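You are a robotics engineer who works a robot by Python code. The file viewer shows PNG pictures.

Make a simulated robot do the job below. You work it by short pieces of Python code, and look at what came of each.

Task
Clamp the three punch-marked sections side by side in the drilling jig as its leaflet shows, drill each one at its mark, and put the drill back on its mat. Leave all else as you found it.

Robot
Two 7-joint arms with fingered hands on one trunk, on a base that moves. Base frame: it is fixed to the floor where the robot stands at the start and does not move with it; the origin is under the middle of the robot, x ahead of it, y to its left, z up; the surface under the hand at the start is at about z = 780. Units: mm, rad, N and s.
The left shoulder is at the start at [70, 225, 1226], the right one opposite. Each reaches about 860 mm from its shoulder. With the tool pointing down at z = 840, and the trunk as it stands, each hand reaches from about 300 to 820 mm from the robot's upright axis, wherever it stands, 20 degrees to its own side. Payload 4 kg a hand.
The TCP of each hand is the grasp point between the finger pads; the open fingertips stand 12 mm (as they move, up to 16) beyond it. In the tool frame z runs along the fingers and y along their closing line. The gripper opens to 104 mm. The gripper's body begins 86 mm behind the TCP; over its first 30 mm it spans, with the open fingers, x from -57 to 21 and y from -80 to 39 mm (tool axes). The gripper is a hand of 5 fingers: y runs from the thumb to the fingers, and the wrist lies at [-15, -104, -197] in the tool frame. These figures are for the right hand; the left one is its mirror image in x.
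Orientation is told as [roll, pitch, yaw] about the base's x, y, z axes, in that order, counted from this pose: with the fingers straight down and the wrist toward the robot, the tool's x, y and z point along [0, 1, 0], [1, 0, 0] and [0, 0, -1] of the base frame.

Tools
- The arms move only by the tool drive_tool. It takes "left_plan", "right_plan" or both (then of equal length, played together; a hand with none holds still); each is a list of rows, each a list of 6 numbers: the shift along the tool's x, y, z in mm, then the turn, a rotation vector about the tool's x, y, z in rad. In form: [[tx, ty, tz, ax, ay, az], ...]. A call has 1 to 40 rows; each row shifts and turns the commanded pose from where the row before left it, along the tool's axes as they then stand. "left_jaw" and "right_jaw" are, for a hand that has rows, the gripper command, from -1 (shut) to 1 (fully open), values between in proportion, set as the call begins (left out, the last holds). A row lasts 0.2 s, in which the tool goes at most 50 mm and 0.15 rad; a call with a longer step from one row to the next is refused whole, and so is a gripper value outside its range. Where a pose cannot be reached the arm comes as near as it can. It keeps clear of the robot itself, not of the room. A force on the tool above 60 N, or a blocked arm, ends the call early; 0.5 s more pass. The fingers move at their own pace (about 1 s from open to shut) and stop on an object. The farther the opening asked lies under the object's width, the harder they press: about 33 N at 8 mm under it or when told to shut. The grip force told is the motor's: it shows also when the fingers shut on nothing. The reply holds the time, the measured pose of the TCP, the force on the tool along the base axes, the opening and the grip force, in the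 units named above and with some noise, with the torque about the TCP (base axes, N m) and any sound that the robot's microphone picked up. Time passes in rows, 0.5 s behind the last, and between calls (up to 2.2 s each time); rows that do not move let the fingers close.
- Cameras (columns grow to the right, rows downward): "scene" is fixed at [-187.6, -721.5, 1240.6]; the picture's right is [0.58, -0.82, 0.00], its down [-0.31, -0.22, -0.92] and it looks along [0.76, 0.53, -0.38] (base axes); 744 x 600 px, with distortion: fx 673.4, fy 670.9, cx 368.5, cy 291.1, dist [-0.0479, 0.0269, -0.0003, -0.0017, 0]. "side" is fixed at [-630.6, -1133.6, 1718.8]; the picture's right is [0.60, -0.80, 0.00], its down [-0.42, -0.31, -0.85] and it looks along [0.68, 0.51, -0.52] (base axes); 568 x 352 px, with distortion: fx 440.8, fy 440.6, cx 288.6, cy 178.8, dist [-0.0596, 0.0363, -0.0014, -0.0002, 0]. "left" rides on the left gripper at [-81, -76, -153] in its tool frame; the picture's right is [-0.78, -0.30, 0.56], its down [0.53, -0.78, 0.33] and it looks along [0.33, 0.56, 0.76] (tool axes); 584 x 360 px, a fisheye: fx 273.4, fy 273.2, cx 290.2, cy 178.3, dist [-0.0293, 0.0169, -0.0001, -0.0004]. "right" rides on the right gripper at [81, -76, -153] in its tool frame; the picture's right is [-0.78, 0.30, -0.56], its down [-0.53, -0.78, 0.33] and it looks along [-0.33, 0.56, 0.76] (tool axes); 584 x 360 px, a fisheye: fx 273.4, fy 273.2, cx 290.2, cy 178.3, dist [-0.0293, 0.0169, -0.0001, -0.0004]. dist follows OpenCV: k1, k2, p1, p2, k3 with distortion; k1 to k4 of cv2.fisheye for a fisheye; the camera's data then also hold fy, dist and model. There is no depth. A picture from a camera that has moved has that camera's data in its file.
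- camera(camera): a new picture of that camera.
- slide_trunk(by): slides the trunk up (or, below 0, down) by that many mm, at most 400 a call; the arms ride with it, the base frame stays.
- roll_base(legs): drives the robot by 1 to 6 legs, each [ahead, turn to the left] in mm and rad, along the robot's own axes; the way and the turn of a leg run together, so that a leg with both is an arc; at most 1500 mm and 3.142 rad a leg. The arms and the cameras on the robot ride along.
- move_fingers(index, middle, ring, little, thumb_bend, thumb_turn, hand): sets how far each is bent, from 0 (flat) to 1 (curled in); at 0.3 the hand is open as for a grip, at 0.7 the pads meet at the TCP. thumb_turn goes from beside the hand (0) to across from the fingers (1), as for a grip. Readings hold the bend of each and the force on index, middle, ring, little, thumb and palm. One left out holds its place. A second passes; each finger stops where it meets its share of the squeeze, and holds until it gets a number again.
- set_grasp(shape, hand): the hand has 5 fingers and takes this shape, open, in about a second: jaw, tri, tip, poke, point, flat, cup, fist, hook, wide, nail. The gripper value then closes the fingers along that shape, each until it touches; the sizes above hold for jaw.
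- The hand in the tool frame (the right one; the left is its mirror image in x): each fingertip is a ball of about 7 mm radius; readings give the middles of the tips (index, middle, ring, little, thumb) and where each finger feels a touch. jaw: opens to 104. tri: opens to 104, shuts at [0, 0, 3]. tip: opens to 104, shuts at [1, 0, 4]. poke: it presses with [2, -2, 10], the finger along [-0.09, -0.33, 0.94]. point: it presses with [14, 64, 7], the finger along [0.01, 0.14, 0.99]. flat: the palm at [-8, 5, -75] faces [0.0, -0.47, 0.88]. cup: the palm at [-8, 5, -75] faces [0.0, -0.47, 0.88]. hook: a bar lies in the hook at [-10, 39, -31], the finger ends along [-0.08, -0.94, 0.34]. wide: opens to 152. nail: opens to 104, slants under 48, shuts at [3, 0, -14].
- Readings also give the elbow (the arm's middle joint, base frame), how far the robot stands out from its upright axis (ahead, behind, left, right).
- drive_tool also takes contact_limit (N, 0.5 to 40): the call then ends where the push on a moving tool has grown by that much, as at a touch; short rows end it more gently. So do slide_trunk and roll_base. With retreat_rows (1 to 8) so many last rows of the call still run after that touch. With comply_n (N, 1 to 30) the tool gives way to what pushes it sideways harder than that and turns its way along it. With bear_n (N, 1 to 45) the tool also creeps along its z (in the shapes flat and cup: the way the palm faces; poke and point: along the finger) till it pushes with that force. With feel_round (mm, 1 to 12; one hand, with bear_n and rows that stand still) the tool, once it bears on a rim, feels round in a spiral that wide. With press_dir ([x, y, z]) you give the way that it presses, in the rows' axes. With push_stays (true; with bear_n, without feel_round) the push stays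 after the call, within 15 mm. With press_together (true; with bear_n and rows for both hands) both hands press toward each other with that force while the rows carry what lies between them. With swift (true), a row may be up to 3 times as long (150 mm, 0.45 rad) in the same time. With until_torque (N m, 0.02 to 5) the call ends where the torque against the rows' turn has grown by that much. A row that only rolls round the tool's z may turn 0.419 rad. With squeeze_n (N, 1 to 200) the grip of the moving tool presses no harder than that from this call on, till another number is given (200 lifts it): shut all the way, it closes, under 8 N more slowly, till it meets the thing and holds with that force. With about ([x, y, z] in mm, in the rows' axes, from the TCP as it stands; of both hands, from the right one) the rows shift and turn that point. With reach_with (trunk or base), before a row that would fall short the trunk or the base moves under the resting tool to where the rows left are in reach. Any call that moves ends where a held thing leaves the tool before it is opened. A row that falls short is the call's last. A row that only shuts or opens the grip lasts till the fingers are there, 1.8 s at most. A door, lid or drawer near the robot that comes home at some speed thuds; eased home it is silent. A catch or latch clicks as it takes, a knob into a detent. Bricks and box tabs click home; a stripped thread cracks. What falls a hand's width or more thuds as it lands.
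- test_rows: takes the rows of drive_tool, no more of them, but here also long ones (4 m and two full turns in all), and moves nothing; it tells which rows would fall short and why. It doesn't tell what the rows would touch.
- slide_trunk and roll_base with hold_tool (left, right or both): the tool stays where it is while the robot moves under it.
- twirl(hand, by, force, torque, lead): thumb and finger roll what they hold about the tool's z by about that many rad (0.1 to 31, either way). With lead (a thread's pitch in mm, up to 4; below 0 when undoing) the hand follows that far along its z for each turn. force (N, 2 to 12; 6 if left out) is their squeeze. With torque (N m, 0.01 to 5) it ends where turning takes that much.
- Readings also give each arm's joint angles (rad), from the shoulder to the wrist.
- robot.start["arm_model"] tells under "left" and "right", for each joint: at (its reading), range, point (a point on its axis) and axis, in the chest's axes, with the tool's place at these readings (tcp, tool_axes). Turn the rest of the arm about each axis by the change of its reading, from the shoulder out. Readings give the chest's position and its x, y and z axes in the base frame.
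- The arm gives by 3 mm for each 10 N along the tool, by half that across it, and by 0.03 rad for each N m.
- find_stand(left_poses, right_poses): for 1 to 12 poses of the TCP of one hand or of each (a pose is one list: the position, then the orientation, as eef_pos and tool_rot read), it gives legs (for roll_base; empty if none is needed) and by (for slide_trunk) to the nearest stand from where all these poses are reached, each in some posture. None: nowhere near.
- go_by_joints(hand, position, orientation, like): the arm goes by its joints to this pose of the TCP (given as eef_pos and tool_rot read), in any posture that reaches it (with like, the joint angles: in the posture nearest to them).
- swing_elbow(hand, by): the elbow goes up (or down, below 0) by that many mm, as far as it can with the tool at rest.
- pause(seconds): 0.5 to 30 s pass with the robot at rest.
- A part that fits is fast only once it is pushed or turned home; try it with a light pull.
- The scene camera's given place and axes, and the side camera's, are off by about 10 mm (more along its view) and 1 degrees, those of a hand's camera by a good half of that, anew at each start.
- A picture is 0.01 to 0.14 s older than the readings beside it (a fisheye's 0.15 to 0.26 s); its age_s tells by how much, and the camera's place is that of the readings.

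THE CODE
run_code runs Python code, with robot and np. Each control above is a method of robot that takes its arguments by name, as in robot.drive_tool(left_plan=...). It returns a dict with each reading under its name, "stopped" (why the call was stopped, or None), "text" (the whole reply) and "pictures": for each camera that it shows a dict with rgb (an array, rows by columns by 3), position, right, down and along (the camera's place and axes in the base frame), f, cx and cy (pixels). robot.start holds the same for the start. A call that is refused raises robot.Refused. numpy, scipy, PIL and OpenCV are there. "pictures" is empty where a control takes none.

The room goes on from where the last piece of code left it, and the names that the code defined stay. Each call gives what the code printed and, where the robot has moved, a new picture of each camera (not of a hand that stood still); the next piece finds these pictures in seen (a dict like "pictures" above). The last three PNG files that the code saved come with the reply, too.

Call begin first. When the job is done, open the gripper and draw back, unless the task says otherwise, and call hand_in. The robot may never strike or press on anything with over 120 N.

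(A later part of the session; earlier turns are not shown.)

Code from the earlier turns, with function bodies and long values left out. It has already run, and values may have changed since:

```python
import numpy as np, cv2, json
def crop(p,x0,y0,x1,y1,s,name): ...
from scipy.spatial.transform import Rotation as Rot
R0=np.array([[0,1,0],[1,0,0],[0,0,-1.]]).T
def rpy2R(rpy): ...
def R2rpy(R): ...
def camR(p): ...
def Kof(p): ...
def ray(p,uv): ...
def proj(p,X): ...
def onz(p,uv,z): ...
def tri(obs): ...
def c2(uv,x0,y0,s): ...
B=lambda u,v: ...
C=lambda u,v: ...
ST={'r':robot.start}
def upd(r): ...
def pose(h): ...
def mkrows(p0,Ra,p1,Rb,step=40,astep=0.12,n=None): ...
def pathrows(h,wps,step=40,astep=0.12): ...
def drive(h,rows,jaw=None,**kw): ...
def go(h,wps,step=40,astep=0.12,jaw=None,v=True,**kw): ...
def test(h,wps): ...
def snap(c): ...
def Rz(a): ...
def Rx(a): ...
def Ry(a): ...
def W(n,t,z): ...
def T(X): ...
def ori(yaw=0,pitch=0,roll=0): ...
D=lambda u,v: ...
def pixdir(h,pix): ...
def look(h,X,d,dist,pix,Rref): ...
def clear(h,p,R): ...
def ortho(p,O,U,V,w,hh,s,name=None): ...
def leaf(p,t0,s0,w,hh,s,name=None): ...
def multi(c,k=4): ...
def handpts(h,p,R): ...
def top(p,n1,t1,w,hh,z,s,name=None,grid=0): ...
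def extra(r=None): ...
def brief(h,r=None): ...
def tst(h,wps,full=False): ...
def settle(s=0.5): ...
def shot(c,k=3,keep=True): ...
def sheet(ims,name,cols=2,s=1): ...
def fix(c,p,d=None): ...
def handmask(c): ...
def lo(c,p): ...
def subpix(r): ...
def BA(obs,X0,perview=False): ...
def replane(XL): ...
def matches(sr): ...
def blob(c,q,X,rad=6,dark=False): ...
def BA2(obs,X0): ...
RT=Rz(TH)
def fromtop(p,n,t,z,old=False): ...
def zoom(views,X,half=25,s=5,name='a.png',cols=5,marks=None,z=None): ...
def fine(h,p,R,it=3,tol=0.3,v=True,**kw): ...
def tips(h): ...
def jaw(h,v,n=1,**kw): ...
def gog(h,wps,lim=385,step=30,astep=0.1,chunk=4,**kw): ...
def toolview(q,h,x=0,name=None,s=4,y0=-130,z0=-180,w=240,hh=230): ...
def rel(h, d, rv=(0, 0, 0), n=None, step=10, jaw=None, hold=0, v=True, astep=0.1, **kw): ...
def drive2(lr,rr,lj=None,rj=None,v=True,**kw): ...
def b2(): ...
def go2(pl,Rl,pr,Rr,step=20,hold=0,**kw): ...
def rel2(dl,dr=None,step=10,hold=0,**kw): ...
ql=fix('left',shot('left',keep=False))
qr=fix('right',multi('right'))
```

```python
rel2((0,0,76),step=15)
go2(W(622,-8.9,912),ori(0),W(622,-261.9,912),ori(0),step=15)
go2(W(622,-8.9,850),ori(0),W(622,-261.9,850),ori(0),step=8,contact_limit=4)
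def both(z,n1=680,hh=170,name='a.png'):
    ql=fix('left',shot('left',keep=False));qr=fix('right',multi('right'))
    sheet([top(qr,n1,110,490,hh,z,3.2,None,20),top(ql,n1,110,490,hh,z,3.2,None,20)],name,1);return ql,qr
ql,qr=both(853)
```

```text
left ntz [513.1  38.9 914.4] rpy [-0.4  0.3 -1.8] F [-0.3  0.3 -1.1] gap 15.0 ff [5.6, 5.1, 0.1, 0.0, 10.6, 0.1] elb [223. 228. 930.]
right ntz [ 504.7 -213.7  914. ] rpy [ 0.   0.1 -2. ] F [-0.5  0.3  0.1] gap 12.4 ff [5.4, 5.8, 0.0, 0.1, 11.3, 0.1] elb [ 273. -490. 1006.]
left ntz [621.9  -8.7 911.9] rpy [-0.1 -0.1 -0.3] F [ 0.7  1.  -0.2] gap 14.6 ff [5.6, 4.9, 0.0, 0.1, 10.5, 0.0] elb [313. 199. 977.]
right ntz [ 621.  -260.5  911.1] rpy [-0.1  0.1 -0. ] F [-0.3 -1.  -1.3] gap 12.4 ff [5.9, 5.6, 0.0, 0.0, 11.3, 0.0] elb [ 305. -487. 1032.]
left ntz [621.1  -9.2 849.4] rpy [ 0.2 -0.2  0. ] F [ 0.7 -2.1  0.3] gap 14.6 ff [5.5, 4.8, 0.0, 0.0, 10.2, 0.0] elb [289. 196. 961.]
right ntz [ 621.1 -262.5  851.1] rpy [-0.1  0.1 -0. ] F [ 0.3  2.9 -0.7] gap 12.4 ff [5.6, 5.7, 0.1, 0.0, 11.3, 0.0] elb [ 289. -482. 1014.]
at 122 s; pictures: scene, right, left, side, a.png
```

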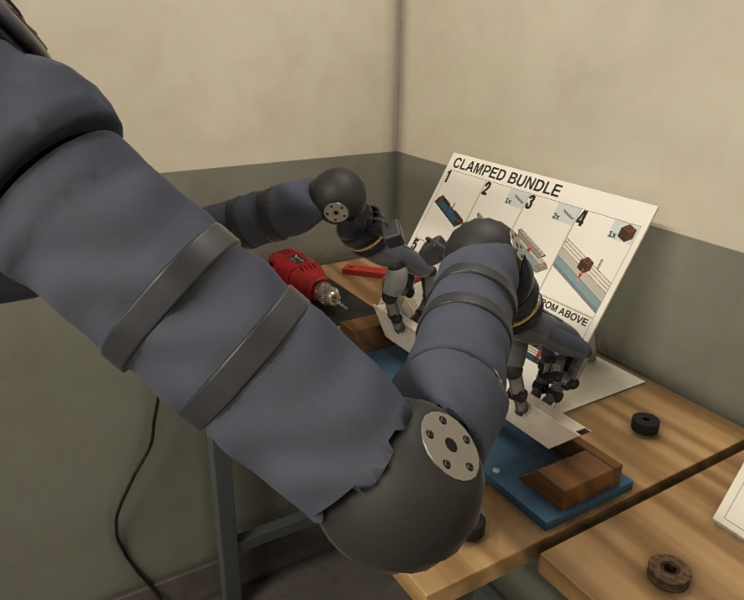

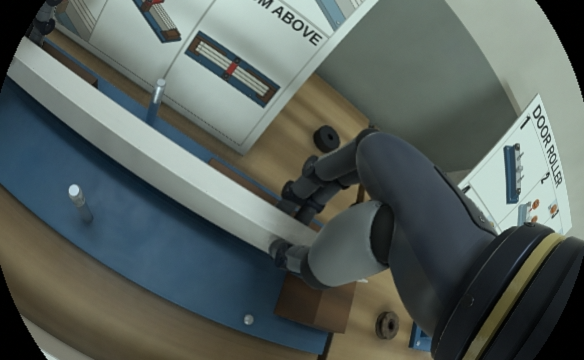

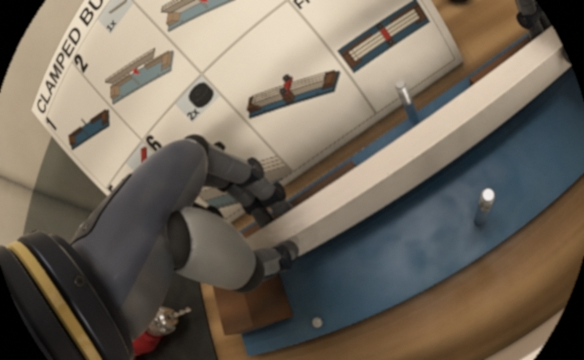

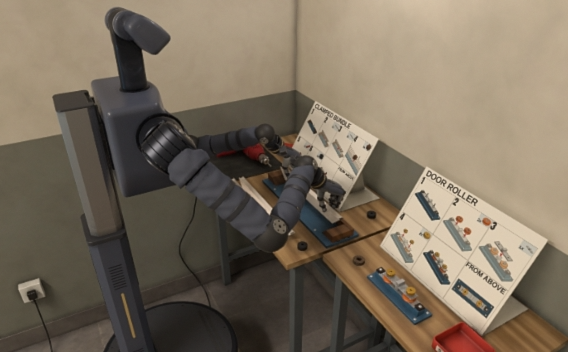

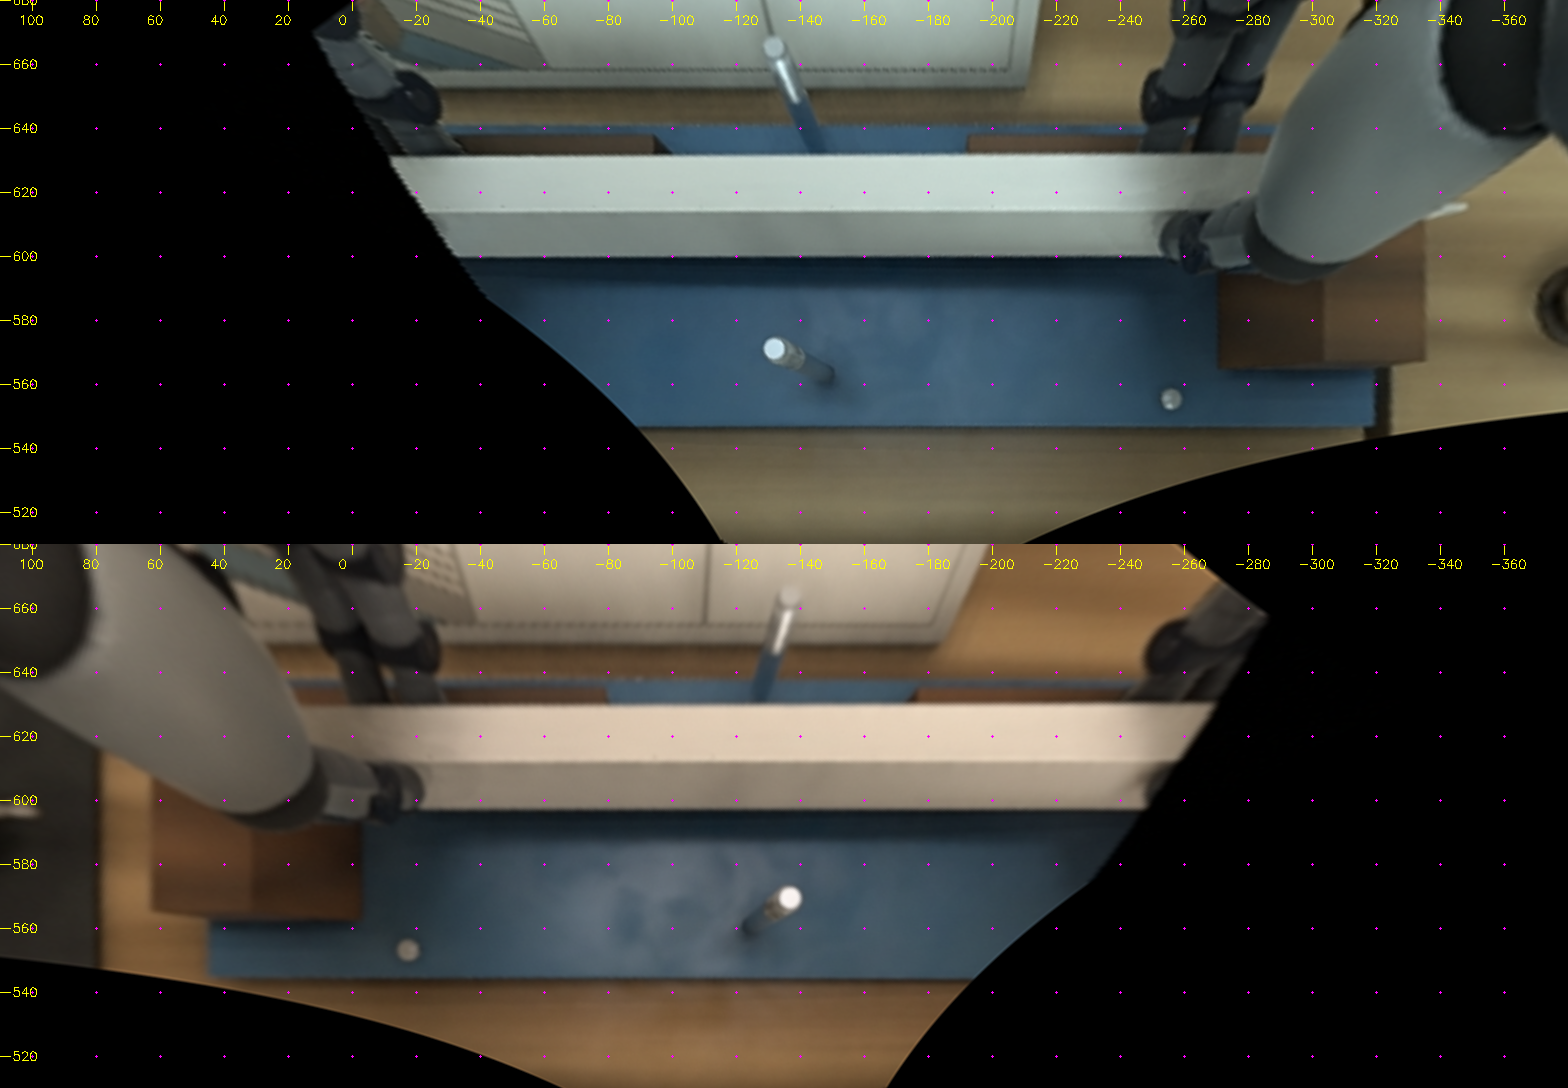

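```python
go2(W(628,-8.2,836),ori(0),W(628,-261.2,836),ori(0),step=3,contact_limit=3)
rel2((9,0,0),step=1.5,contact_limit=2)
rel2((0,0,-10),step=1.5,contact_limit=3)
print(tips('left')[[0,1,4]],tips('right')[[0,1,4]])
ql,qr=both(832)
```

```text
left ntz [629.2  -8.2 834.9] rpy [0.1 0.2 0.1] F [ 0.1 -1.3 -1.2] gap 14.6 ff [5.6, 4.8, 0.0, 0.0, 10.3, 0.0] elb [289. 197. 962.]
right ntz [ 629.8 -260.7  834.8] rpy [ 0.3 -0.2  0. ] F [-0.5  0.8 -0.5] gap 12.5 ff [5.9, 5.3, 0.1, 0.1, 11.3, 0.0] elb [ 287. -478. 1009.]
left ntz [634.3  -8.8 836.2] rpy [0.1 0.3 0.1] F [-0.1 -0.4 -1.4] gap 14.6 ff [5.5, 5.0, 0.0, 0.0, 10.8, 0.0] elb [291. 194. 962.]
right ntz [ 636.1 -261.   835.2] rpy [ 0.3 -0.2  0. ] F [-2.3  0.  -0.3] gap 12.5 ff [5.7, 4.9, 0.1, 0.0, 12.0, 0.0] elb [ 292. -475. 1010.]
  STOP stopped in row 6 (right hand): the force on the tool changed by as much as was asked; the commanded pose now lies on the
left ntz [634.2  -9.3 831.6] rpy [0.1 0.2 0.1] F [-0.  -0.1 -1.3] gap 14.2 ff [5.3, 4.5, 0.0, 0.0, 9.5, 0.0] elb [290. 192. 960.]
right ntz [ 634.8 -261.4  830.3] rpy [ 0.3 -0.2  0. ] F [-2.8  1.   0. ] gap 12.6 ff [6.2, 4.7, 0.1, 0.0, 12.7, 0.1] elb [ 286. -473. 1007.]
  STOP stopped in row 5 (right hand): the force on the tool changed by as much as was asked; the commanded pose now lies on the
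[[647.848 -17.555 826.751]
 [649.111  -0.353 828.464]
 [619.933  -9.125 828.543]] [[ 647.595 -254.227  827.374]
 [ 648.205 -270.523  826.495]
 [ 619.5   -261.136  826.556]]
at 127 s; pictures: scene, right, left, side, a.png
```

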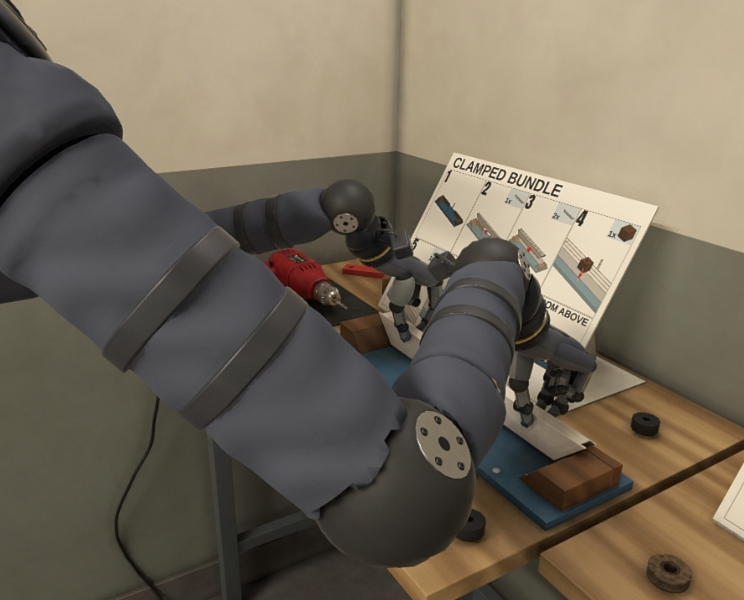

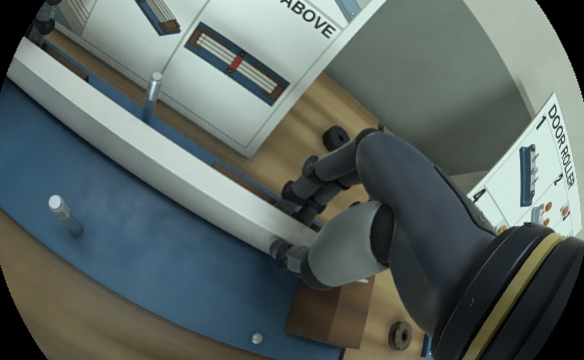

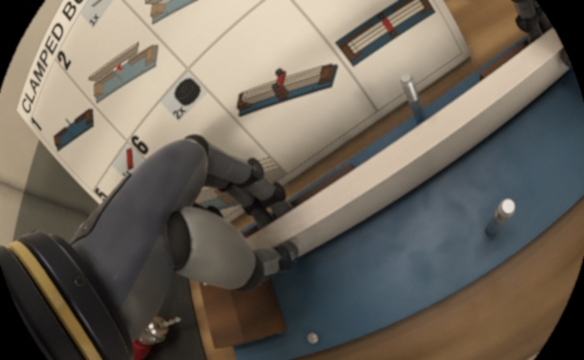

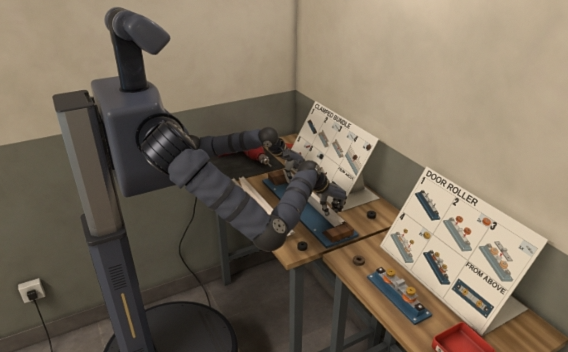

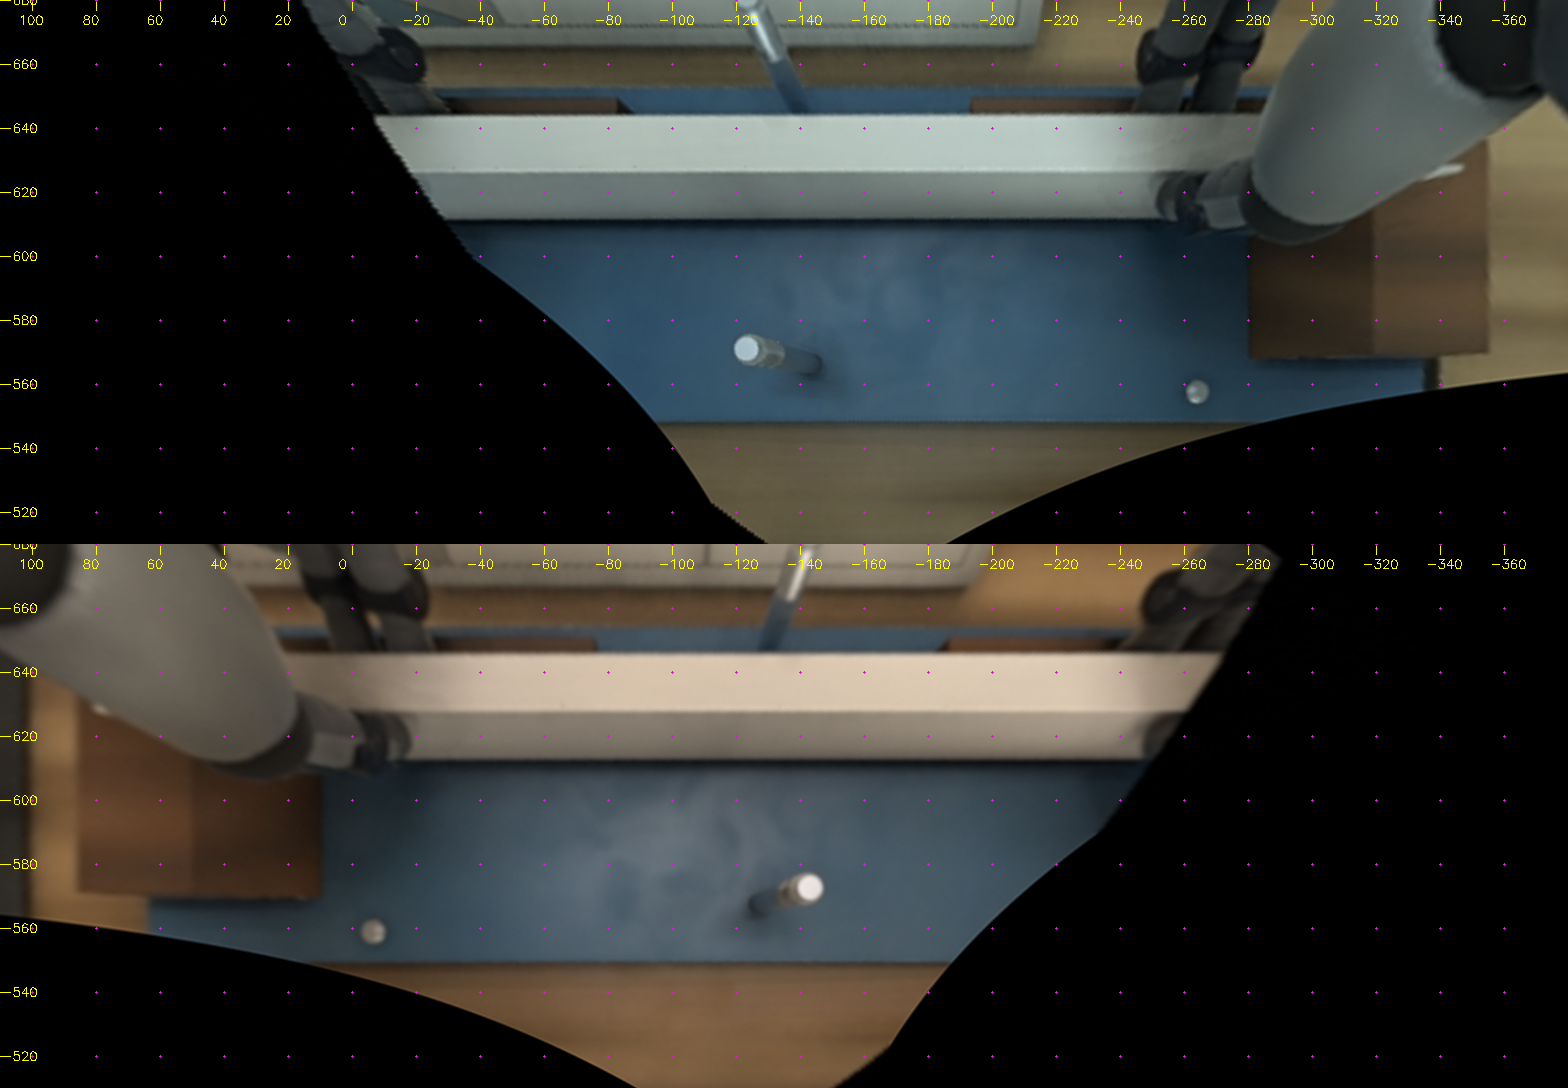

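```python
rel2((0.5,0,-2.5),(0,0,-1.2),step=1,hold=1)
drive2([[0]*6]*3,[[0]*6]*3,-0.5,-0.5)
rel2((0,0,25),step=8);rel2((-20,0,60),step=20)
go2(W(545,39,900),ori(0),W(545,-211,900),ori(0),step=25)
ql=fix('left',shot('left',keep=False));qr=fix('right',multi('right'))
sheet([top(qr,490,140,490,100,820,3.2,None,20),top(ql,490,140,490,100,820,3.2,None,20),top(qr,680,140,490,100,832,3.2,None,20),top(ql,680,140,490,100,832,3.2,None,20)],'a.png',1)
```

```text
left ntz [634.1  -8.6 829.6] rpy [0.1 0.2 0.1] F [ 0.3 -0.3  0.1] gap 12.9 ff [5.9, 4.6, 0.0, 0.1, 10.3, 0.0] elb [291. 194. 962.]
right ntz [ 634.9 -261.1  830.3] rpy [ 0.3 -0.2  0. ] F [-3.6  1.6 -0.1] gap 12.5 ff [6.4, 4.5, 0.0, 0.0, 13.0, 0.0] elb [ 294. -476. 1009.]
left ntz [634.   -8.7 829.6] rpy [0.1 0.1 0.1] F [-0.4  0.   1.7] gap 26.4 ff [2.1, 0.1, 0.0, 0.0, 0.1, 0.0] elb [290. 197. 962.]
right ntz [ 636.4 -260.9  830.7] rpy [ 0.3 -0.2  0. ] F [-0.5  0.2  0.4] gap 24.8 ff [0.3, 0.1, 0.0, 0.0, 0.1, 0.1] elb [ 294. -476. 1009.]
left ntz [636.5  -7.7 854.4] rpy [0.1 0.2 0.1] F [-0.5  0.4  0.5] gap 25.4 ff [0.0, 0.0, 0.0, 0.0, 0.0, 0.0] elb [300. 195. 967.]
right ntz [ 634.9 -260.5  855.1] rpy [ 0.3 -0.2  0. ] F [0.2 0.4 0.3] gap 24.8 ff [0.0, 0.1, 0.1, 0.0, 0.0, 0.1] elb [ 295. -479. 1016.]
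left ntz [614.6  -7.  914.6] rpy [0.1 0.1 0.1] F [-0.  -0.9 -0.1] gap 25.4 ff [0.0, 0.0, 0.0, 0.0, 0.1, 0.0] elb [305. 196. 974.]
right ntz [ 614.9 -260.8  914.3] rpy [ 0.3 -0.2  0. ] F [-0.6  0.4 -0.2] gap 24.8 ff [0.1, 0.0, 0.1, 0.0, 0.0, 0.0] elb [ 300. -492. 1026.]
left ntz [545.2  39.1 898.3] rpy [0.1 0.1 0.1] F [ 0.4  0.1 -0.6] gap 25.4 ff [0.0, 0.0, 0.1, 0.0, 0.1, 0.0] elb [247. 253. 955.]
right ntz [ 545.3 -209.   901.2] rpy [-0.2 -0.2  0.1] F [-0.5  0.3  0.2] gap 24.8 ff [0.0, 0.0, 0.1, 0.1, 0.1, 0.1] elb [ 284. -478. 1009.]
at 134 s; pictures: scene, right, left, side, a.png
```

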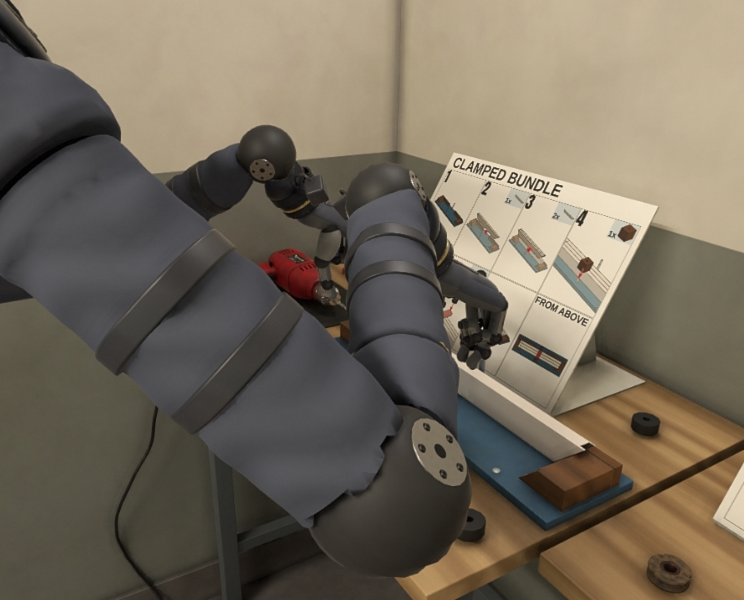

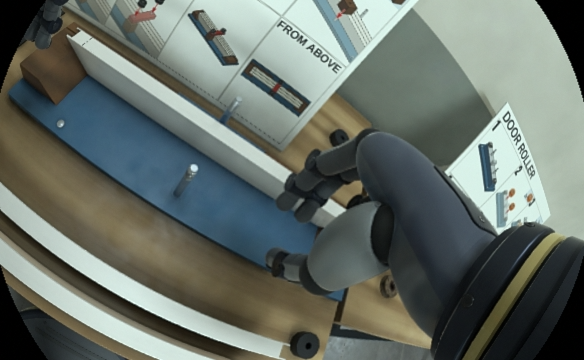

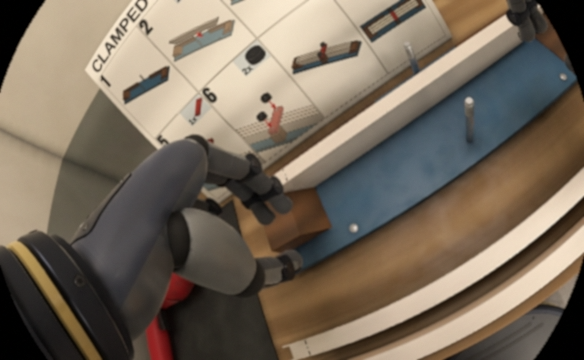

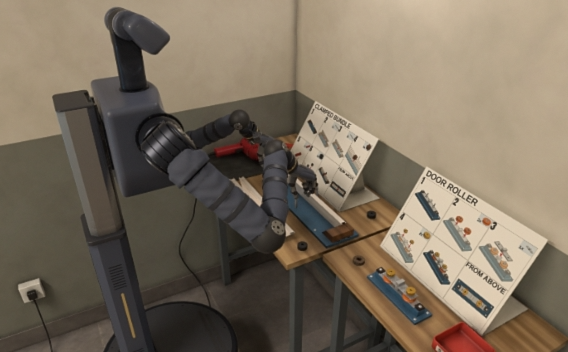

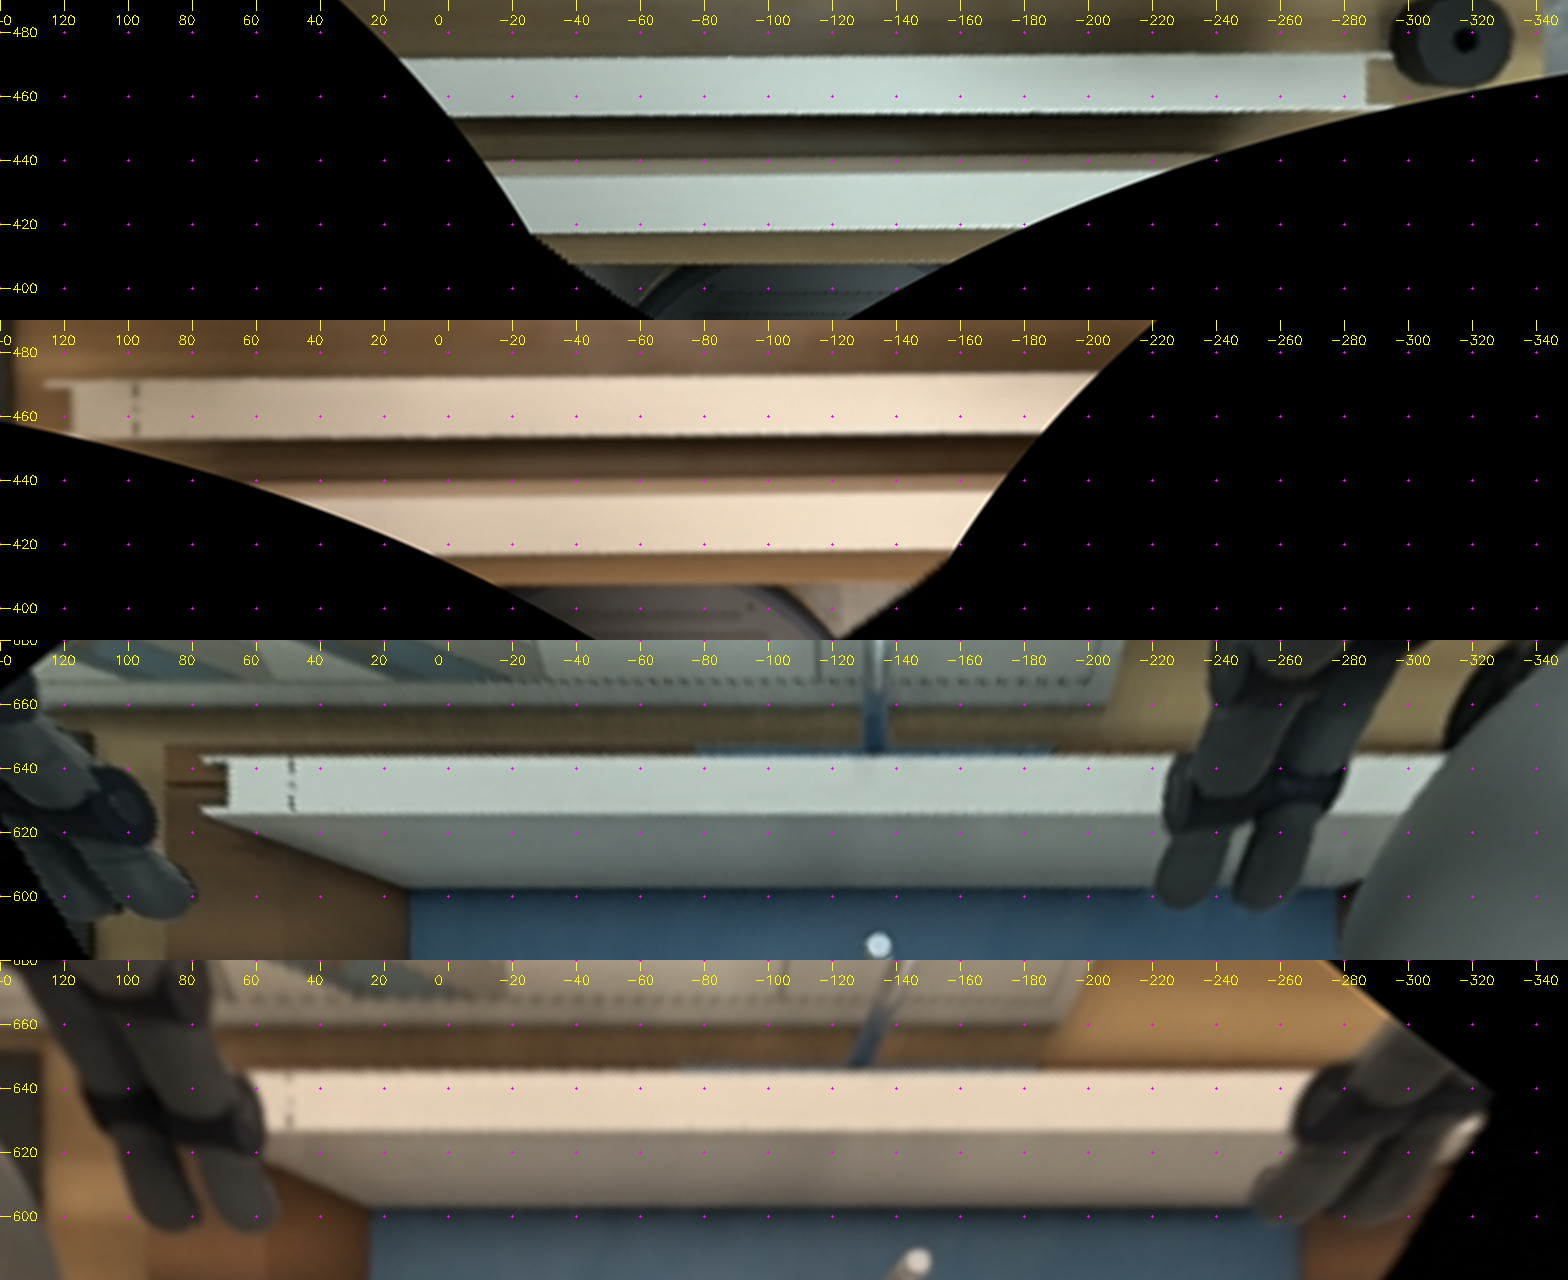

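```python
go2(W(464.5,40,845),ori(0.4),W(466,-210,845),ori(0.4),step=20,lj=-0.55,rj=-0.55,hold=1)
print(tips('left')[[0,1,4]],tips('right')[[0,1,4]])
def aimthumb(nl,nr,z,tl,tr,yaw):
    out=[]
    for h,n_,t_ in(('left',nl,tl),('right',nr,tr)):
        y=ST['r'][h+'_fingertips'][4][1];out+=[W(n_-y,t_,z),ori(yaw)]
    return out
go2(*aimthumb(444.3,446.3,830,40,-210,0.4),step=5,contact_limit=3)
print(tips('left')[[0,1,4]],tips('right')[[0,1,4]])
```

```text
left ntz [465.1  38.  844.6] rpy [0.1 0.2 0.1] F [ 0.3 -0.7 -0.2] gap 23.7 ff [0.0, 0.0, 0.1, 0.0, 0.0, 0.1] elb [171. 274. 934.]
right ntz [ 466.6 -210.8  845. ] rpy [-0.2 -0.1  0.1] F [-0.1  1.2 -0.4] gap 22.4 ff [0.0, 0.1, 0.0, 0.0, 0.0, 0.1] elb [ 225. -499.  986.]
[[484.047  28.747 839.834]
 [484.603  46.748 839.95 ]
 [445.528  38.551 841.759]] [[ 485.366 -201.075  841.109]
 [ 485.19  -218.176  840.959]
 [ 447.18  -211.13   841.262]]
left ntz [462.3  40.8 830.6] rpy [-0.1 -0.2  0.5] F [-0.3  0.1  0.3] gap 23.7 ff [0.0, 0.1, 0.0, 0.1, 0.0, 0.0] elb [161. 277. 932.]
right ntz [ 464.9 -210.1  828.9] rpy [0.2 0.3 0.5] F [ 0.9  0.5 -0.9] gap 22.4 ff [0.0, 0.0, 0.0, 0.0, 0.0, 0.0] elb [ 222. -501.  984.]
[[481.334  31.655 825.975]
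 [481.764  49.66  826.041]
 [442.737  41.195 827.64 ]] [[ 483.544 -200.271  824.926]
 [ 483.487 -217.371  824.659]
 [ 445.432 -210.594  825.315]]
at 137 s; pictures: scene, right, left, side
```

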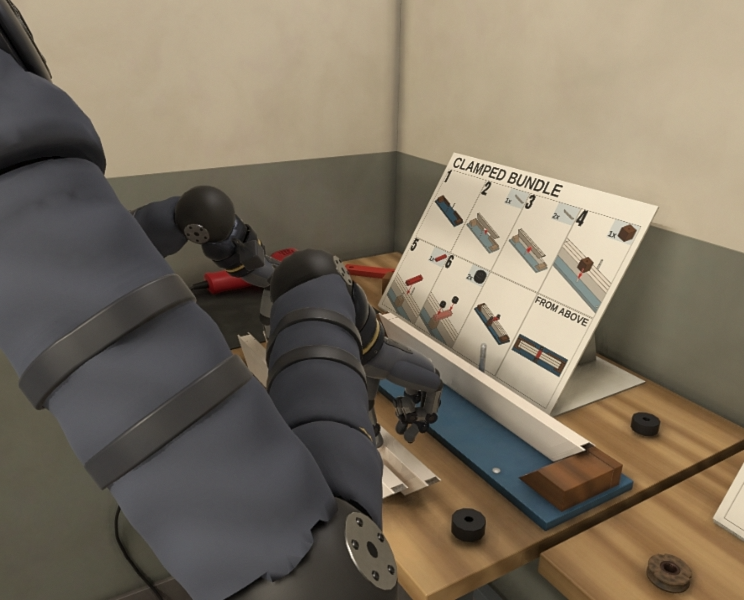

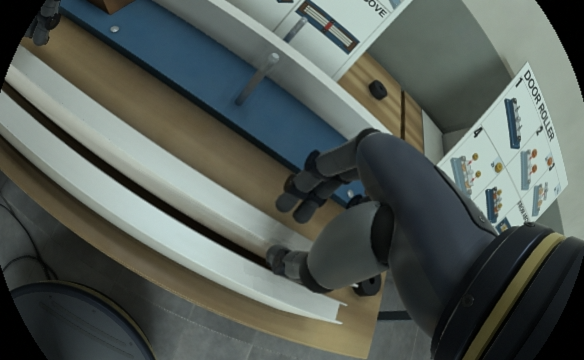

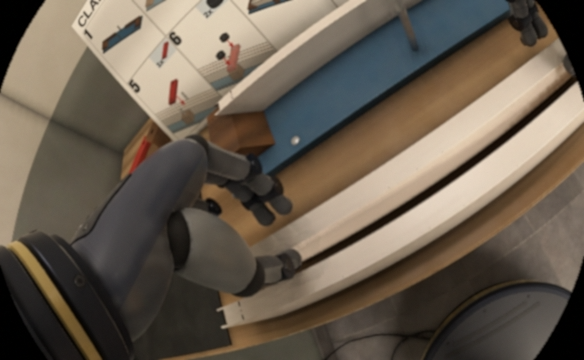

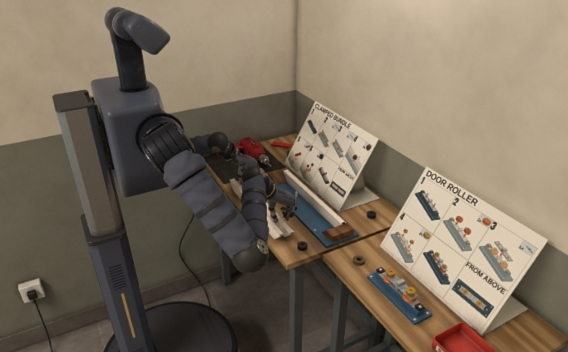

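```python
rel2((2.3,0,-12.6),(1.5,0,-11),step=3,contact_limit=3)
print(tips('left')[[0,1,4]],tips('right')[[0,1,4]])
if not ST['r']['stopped'] and max(pose('left')[0][2],pose('right')[0][2])<819.6:
    drive2([[0]*6]*3,[[0]*6]*3,-1,-1,squeeze_n=12)
    G2=(T(pose('left')[0]),T(pose('right')[0]))
    rel2((3,0,20),step=5,hold=2)
```

```text
left ntz [464.6  40.7 818.8] rpy [-0.1 -0.2  0.5] F [-0.1 -0.2  0.4] gap 23.3 ff [0.0, 0.0, 0.0, 0.0, 0.1, 0.0] elb [157. 278. 934.]
right ntz [ 466.1 -210.1  819.2] rpy [0.2 0.3 0.5] F [ 0.3  0.3 -0.3] gap 24.8 ff [0.0, 0.0, 0.0, 0.2, 0.2, 0.0] elb [ 219. -498.  981.]
[[483.569  31.572 814.175]
 [483.999  49.577 814.241]
 [444.972  41.112 815.84 ]] [[ 484.753 -200.271  815.226]
 [ 484.695 -217.372  814.959]
 [ 446.541 -210.794  815.515]]
left ntz [464.7  40.7 818.4] rpy [-0.1 -0.1  0.5] F [-0.2  0.2  0. ] gap 14.5 ff [5.4, 6.2, 0.0, 0.0, 11.5, 0.1] elb [157. 278. 934.]
right ntz [ 466.2 -210.2  818.9] rpy [0.2 0.3 0.5] F [-0.1  0.1  0.2] gap 12.5 ff [6.4, 5.5, 0.0, 0.1, 11.9, 0.0] elb [ 219. -498.  981.]
left ntz [470.5  41.3 838.6] rpy [-0.1 -0.1  0.5] F [-0.5 -0.4 -0.8] gap 14.5 ff [5.3, 6.2, 0.1, 0.1, 11.5, 0.0] elb [169. 275. 934.]
right ntz [ 470.  -209.9  838.3] rpy [0.2 0.3 0.5] F [ 0.4  0.4 -0.6] gap 12.3 ff [6.5, 5.6, 0.0, 0.0, 12.0, 0.1] elb [ 227. -499.  986.]
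at 142 s; pictures: scene, right, left, side
```

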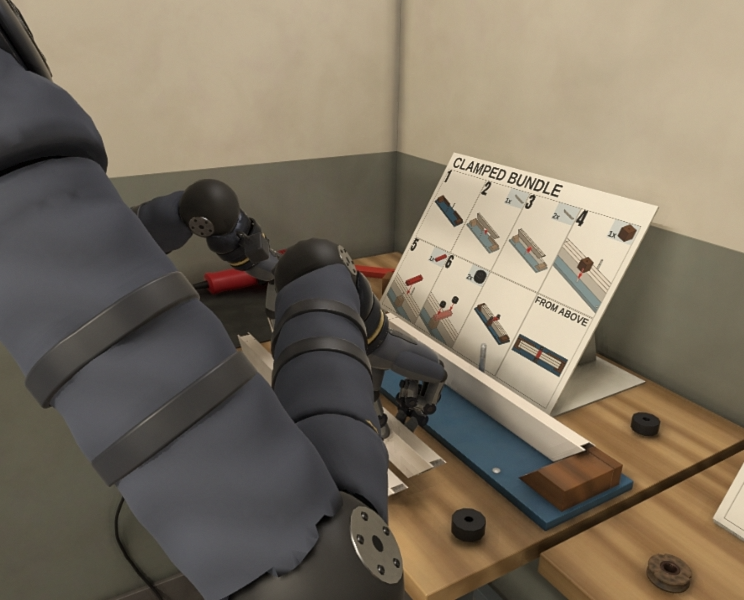

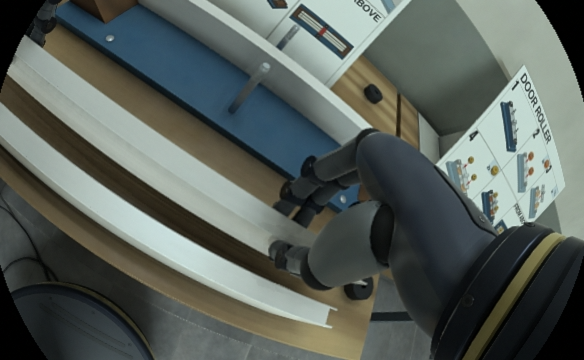

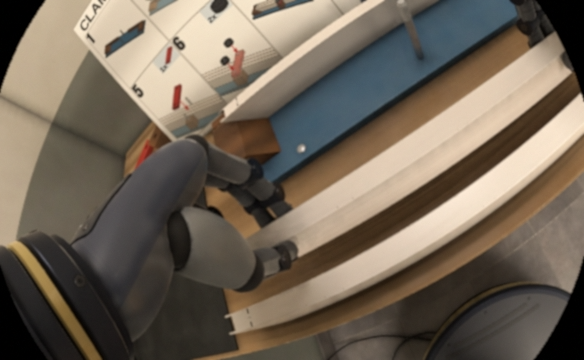

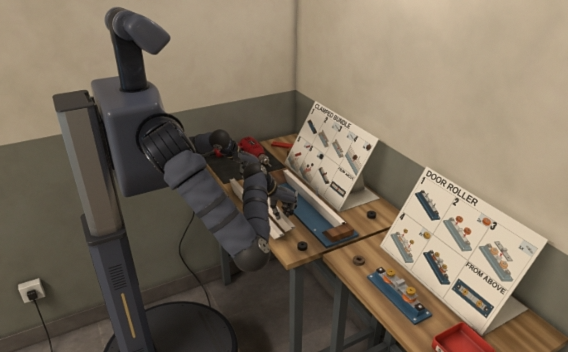

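```python
rel2((10,0,75),step=15)
go2(W(592,-8.1,912),ori(0),W(592,-259,912),ori(0),step=15)
go2(W(592,-8.1,842),ori(0),W(592,-259,842),ori(0),step=8,contact_limit=4)
ql,qr=both(843.5)
```

```text
left ntz [478.9  40.3 913.1] rpy [-0.1 -0.1  0.5] F [-0.4 -1.5 -1.8] gap 14.0 ff [5.1, 5.4, 0.0, 0.0, 10.7, 0.1] elb [216. 268. 942.]
right ntz [ 481.  -209.6  913.8] rpy [0.1 0.3 0.5] F [ 0.3  0.6 -0.6] gap 12.3 ff [6.4, 5.6, 0.0, 0.0, 11.9, 0.0] elb [ 261. -497. 1005.]
left ntz [592.7  -8.1 913.6] rpy [-0.1  0.  -0. ] F [ 0.5 -1.4 -0.5] gap 14.0 ff [5.0, 5.7, 0.1, 0.0, 10.8, 0.0] elb [293. 205. 968.]
right ntz [ 591.4 -259.7  910.6] rpy [0.4 0.1 0.5] F [-0.   1.5 -1.7] gap 11.6 ff [6.3, 5.3, 0.0, 0.0, 11.6, 0.1] elb [ 287. -498. 1024.]
left ntz [590.7  -7.8 840.8] rpy [-0.2 -0.1  0.1] F [-0.3 -2.1 -1.4] gap 13.4 ff [5.6, 5.3, 0.0, 0.0, 10.9, 0.0] elb [267. 210. 944.]
right ntz [ 592.3 -260.3  844.3] rpy [-0.1 -0.1 -0.4] F [ 0.3  2.2 -0.8] gap 12.1 ff [6.0, 5.8, 0.0, 0.0, 11.7, 0.1] elb [ 268. -491. 1005.]
at 150 s; pictures: scene, right, left, side, a.png
```

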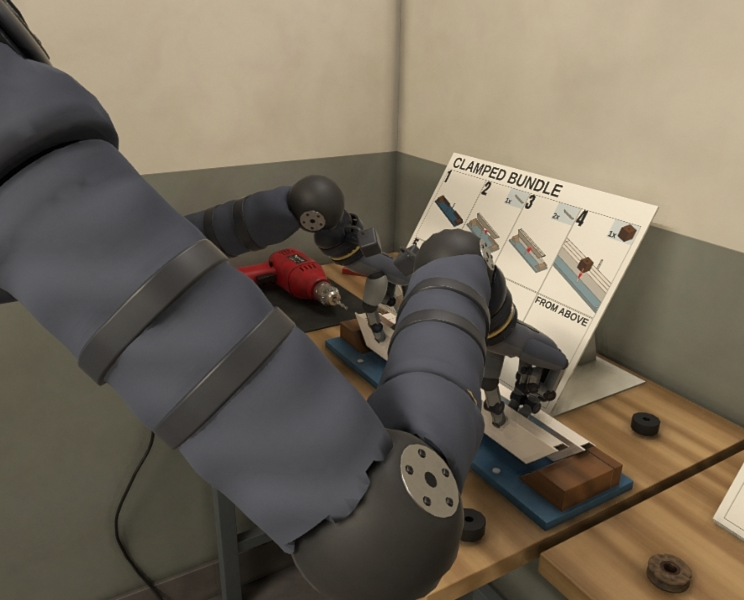

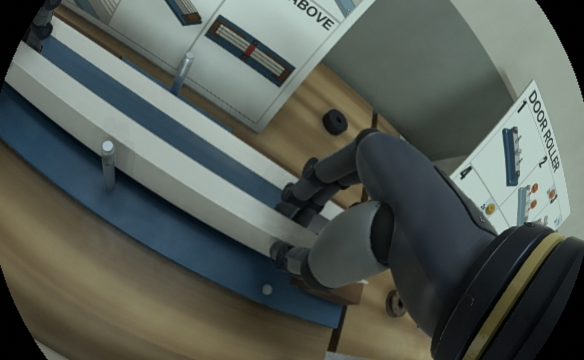

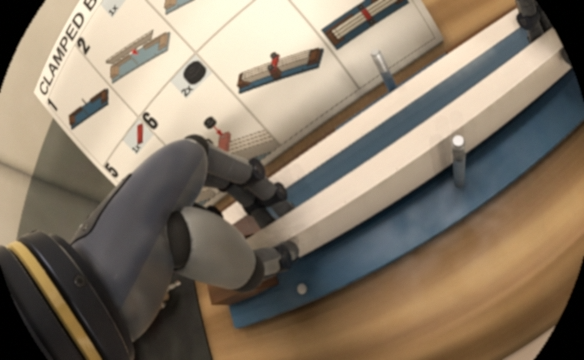

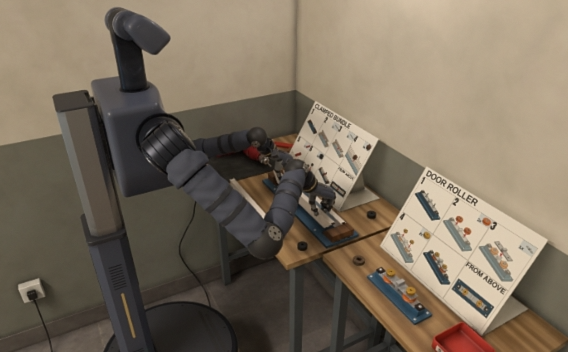

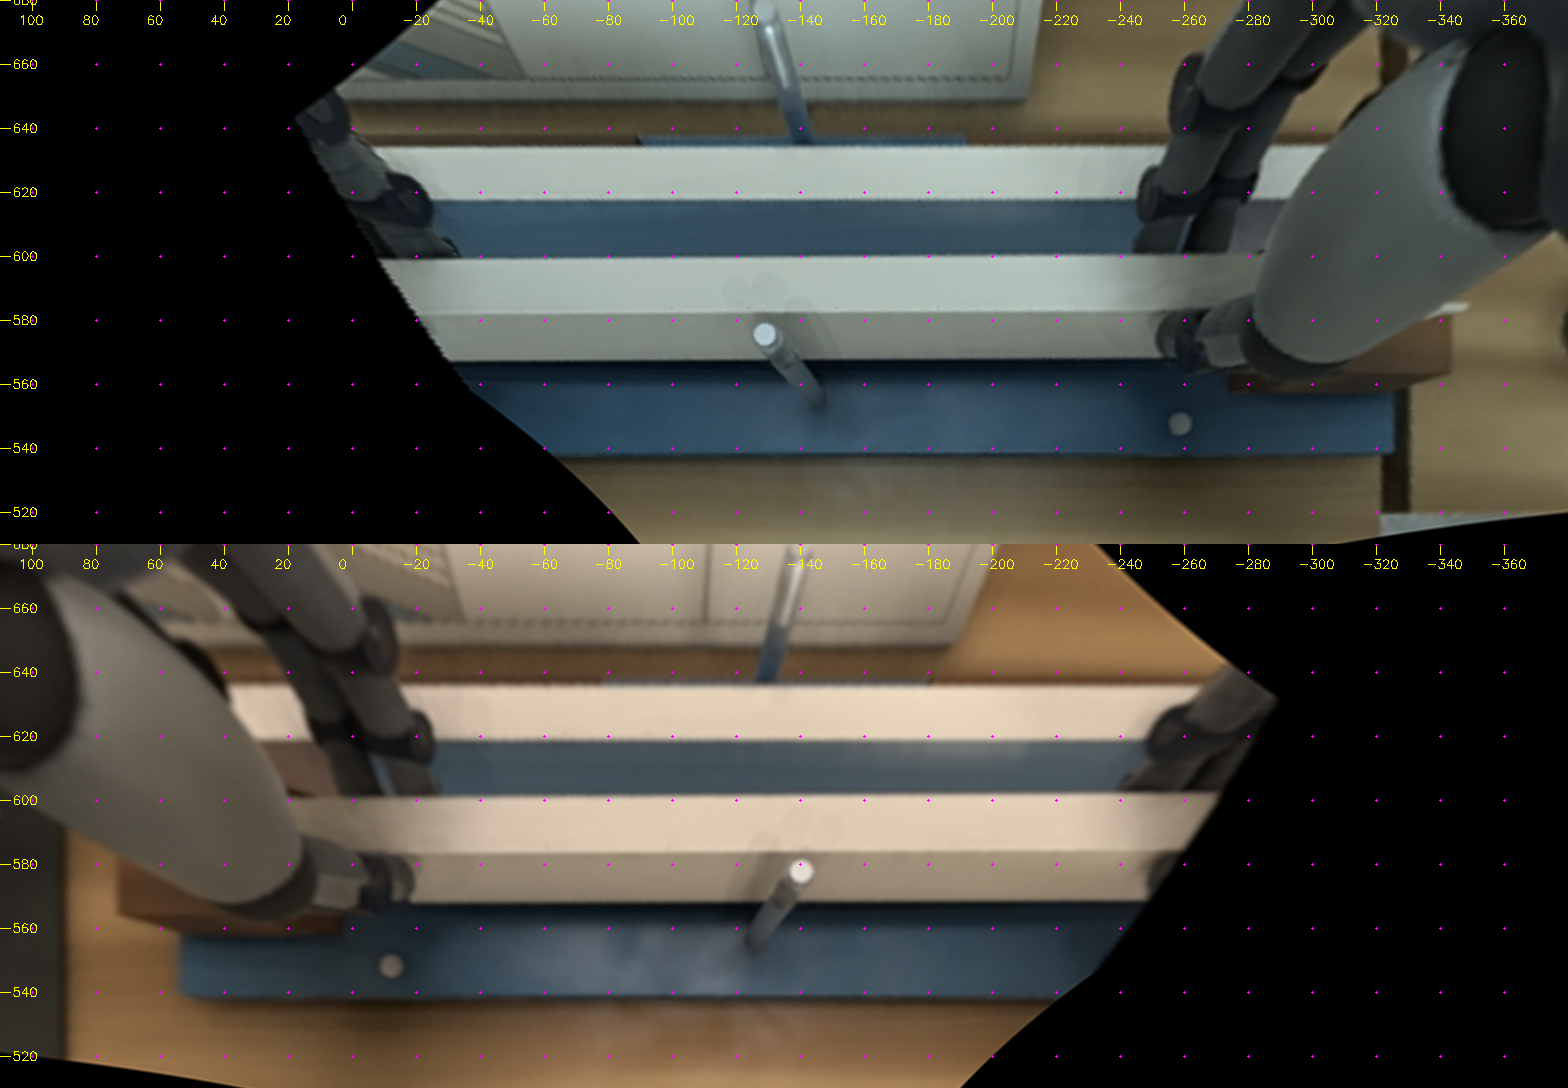

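```python
go2(W(591,-7.5,829),ori(0),W(591,-259.3,829.5),ori(0),step=2,contact_limit=3)
drive2([[0]*6]*3,[[0]*6]*3,-0.58,-0.58)
rel2((0,0,25),step=6);rel2((0,0,30),step=15)
go2(W(500,-10,900),ori(0),W(500,-260,900),ori(0),step=25)
for h in('left','right'):
    upd(robot.set_grasp(shape='point',hand=h));print(ST['r'][h+'_fingertips'])
ql,qr=both(832)
```

```text
left ntz [590.1  -7.3 829.9] rpy [-0.1 -0.1  0.1] F [0.1 0.  1. ] gap 13.1 ff [5.8, 5.9, 0.1, 0.0, 11.4, 0.1] elb [262. 209. 947.]
right ntz [ 590.6 -259.4  829.8] rpy [-0.2 -0.2 -0. ] F [0.2 1.  1.4] gap 12.2 ff [6.3, 5.7, 0.0, 0.1, 12.0, 0.1] elb [ 262. -488. 1000.]
  STOP stopped in row 8 (right hand): the force on the tool changed by as much as was asked; the commanded pose now lies on the
left ntz [589.8  -6.1 831. ] rpy [ 0.3 -0.2  0.1] F [-2.2 -0.6  1.4] gap 20.5 ff [0.0, 4.9, 0.0, 0.1, 0.0, 0.0] elb [262. 209. 947.]
right ntz [ 589.1 -258.6  830.3] rpy [-0.2 -0.3  0. ] F [-1.5  0.7  1. ] gap 19.9 ff [0.1, 3.2, 0.0, 0.0, 0.1, 0.0] elb [ 262. -488. 1000.]
left ntz [590.3  -7.6 855.4] rpy [0.1 0.2 0.1] F [ 0.3 -0.1  1. ] gap 20.9 ff [0.0, 0.0, 0.0, 0.0, 0.1, 0.0] elb [273. 205. 948.]
right ntz [ 589.8 -259.9  853.7] rpy [-0.3 -0.1 -0. ] F [-0.5 -0.2  0.4] gap 21.2 ff [0.0, 0.0, 0.0, 0.1, 0.1, 0.0] elb [ 271. -495. 1009.]
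left ntz [591.4  -7.  886.1] rpy [0.1 0.2 0.1] F [ 0.4 -0.5  0.4] gap 20.9 ff [0.0, 0.1, 0.1, 0.0, 0.0, 0.0] elb [281. 206. 958.]
right ntz [ 590.3 -259.3  883.6] rpy [-0.2 -0.2 -0. ] F [-0.5 -0.2 -0.4] gap 21.2 ff [0.0, 0.0, 0.0, 0.1, 0.1, 0.0] elb [ 279. -497. 1013.]
left ntz [499.7  -9.7 898.1] rpy [ 0.  -0.2 -0.1] F [0.9 0.1 0. ] gap 20.9 ff [0.0, 0.0, 0.0, 0.1, 0.1, 0.1] elb [238. 222. 934.]
right ntz [ 502.1 -259.1  901.6] rpy [ 0.1  0.1 -0. ] F [-0.3 -0.7  0.3] gap 21.2 ff [0.0, 0.0, 0.1, 0.2, 0.0, 0.0] elb [ 236. -531. 1018.]
[[-13.6, 65.2, -0.6], [10.0, -7.7, -51.7], [25.6, -11.3, -56.8], [37.3, -10.6, -62.8], [-18.2, 33.7, -28.8]]
[[13.1, 65.0, -0.7], [-10.6, -7.5, -51.8], [-25.4, -10.6, -59.9], [-37.2, -10.6, -63.0], [18.5, 33.1, -26.7]]
at 162 s; pictures: scene, right, left, side, a.png
```

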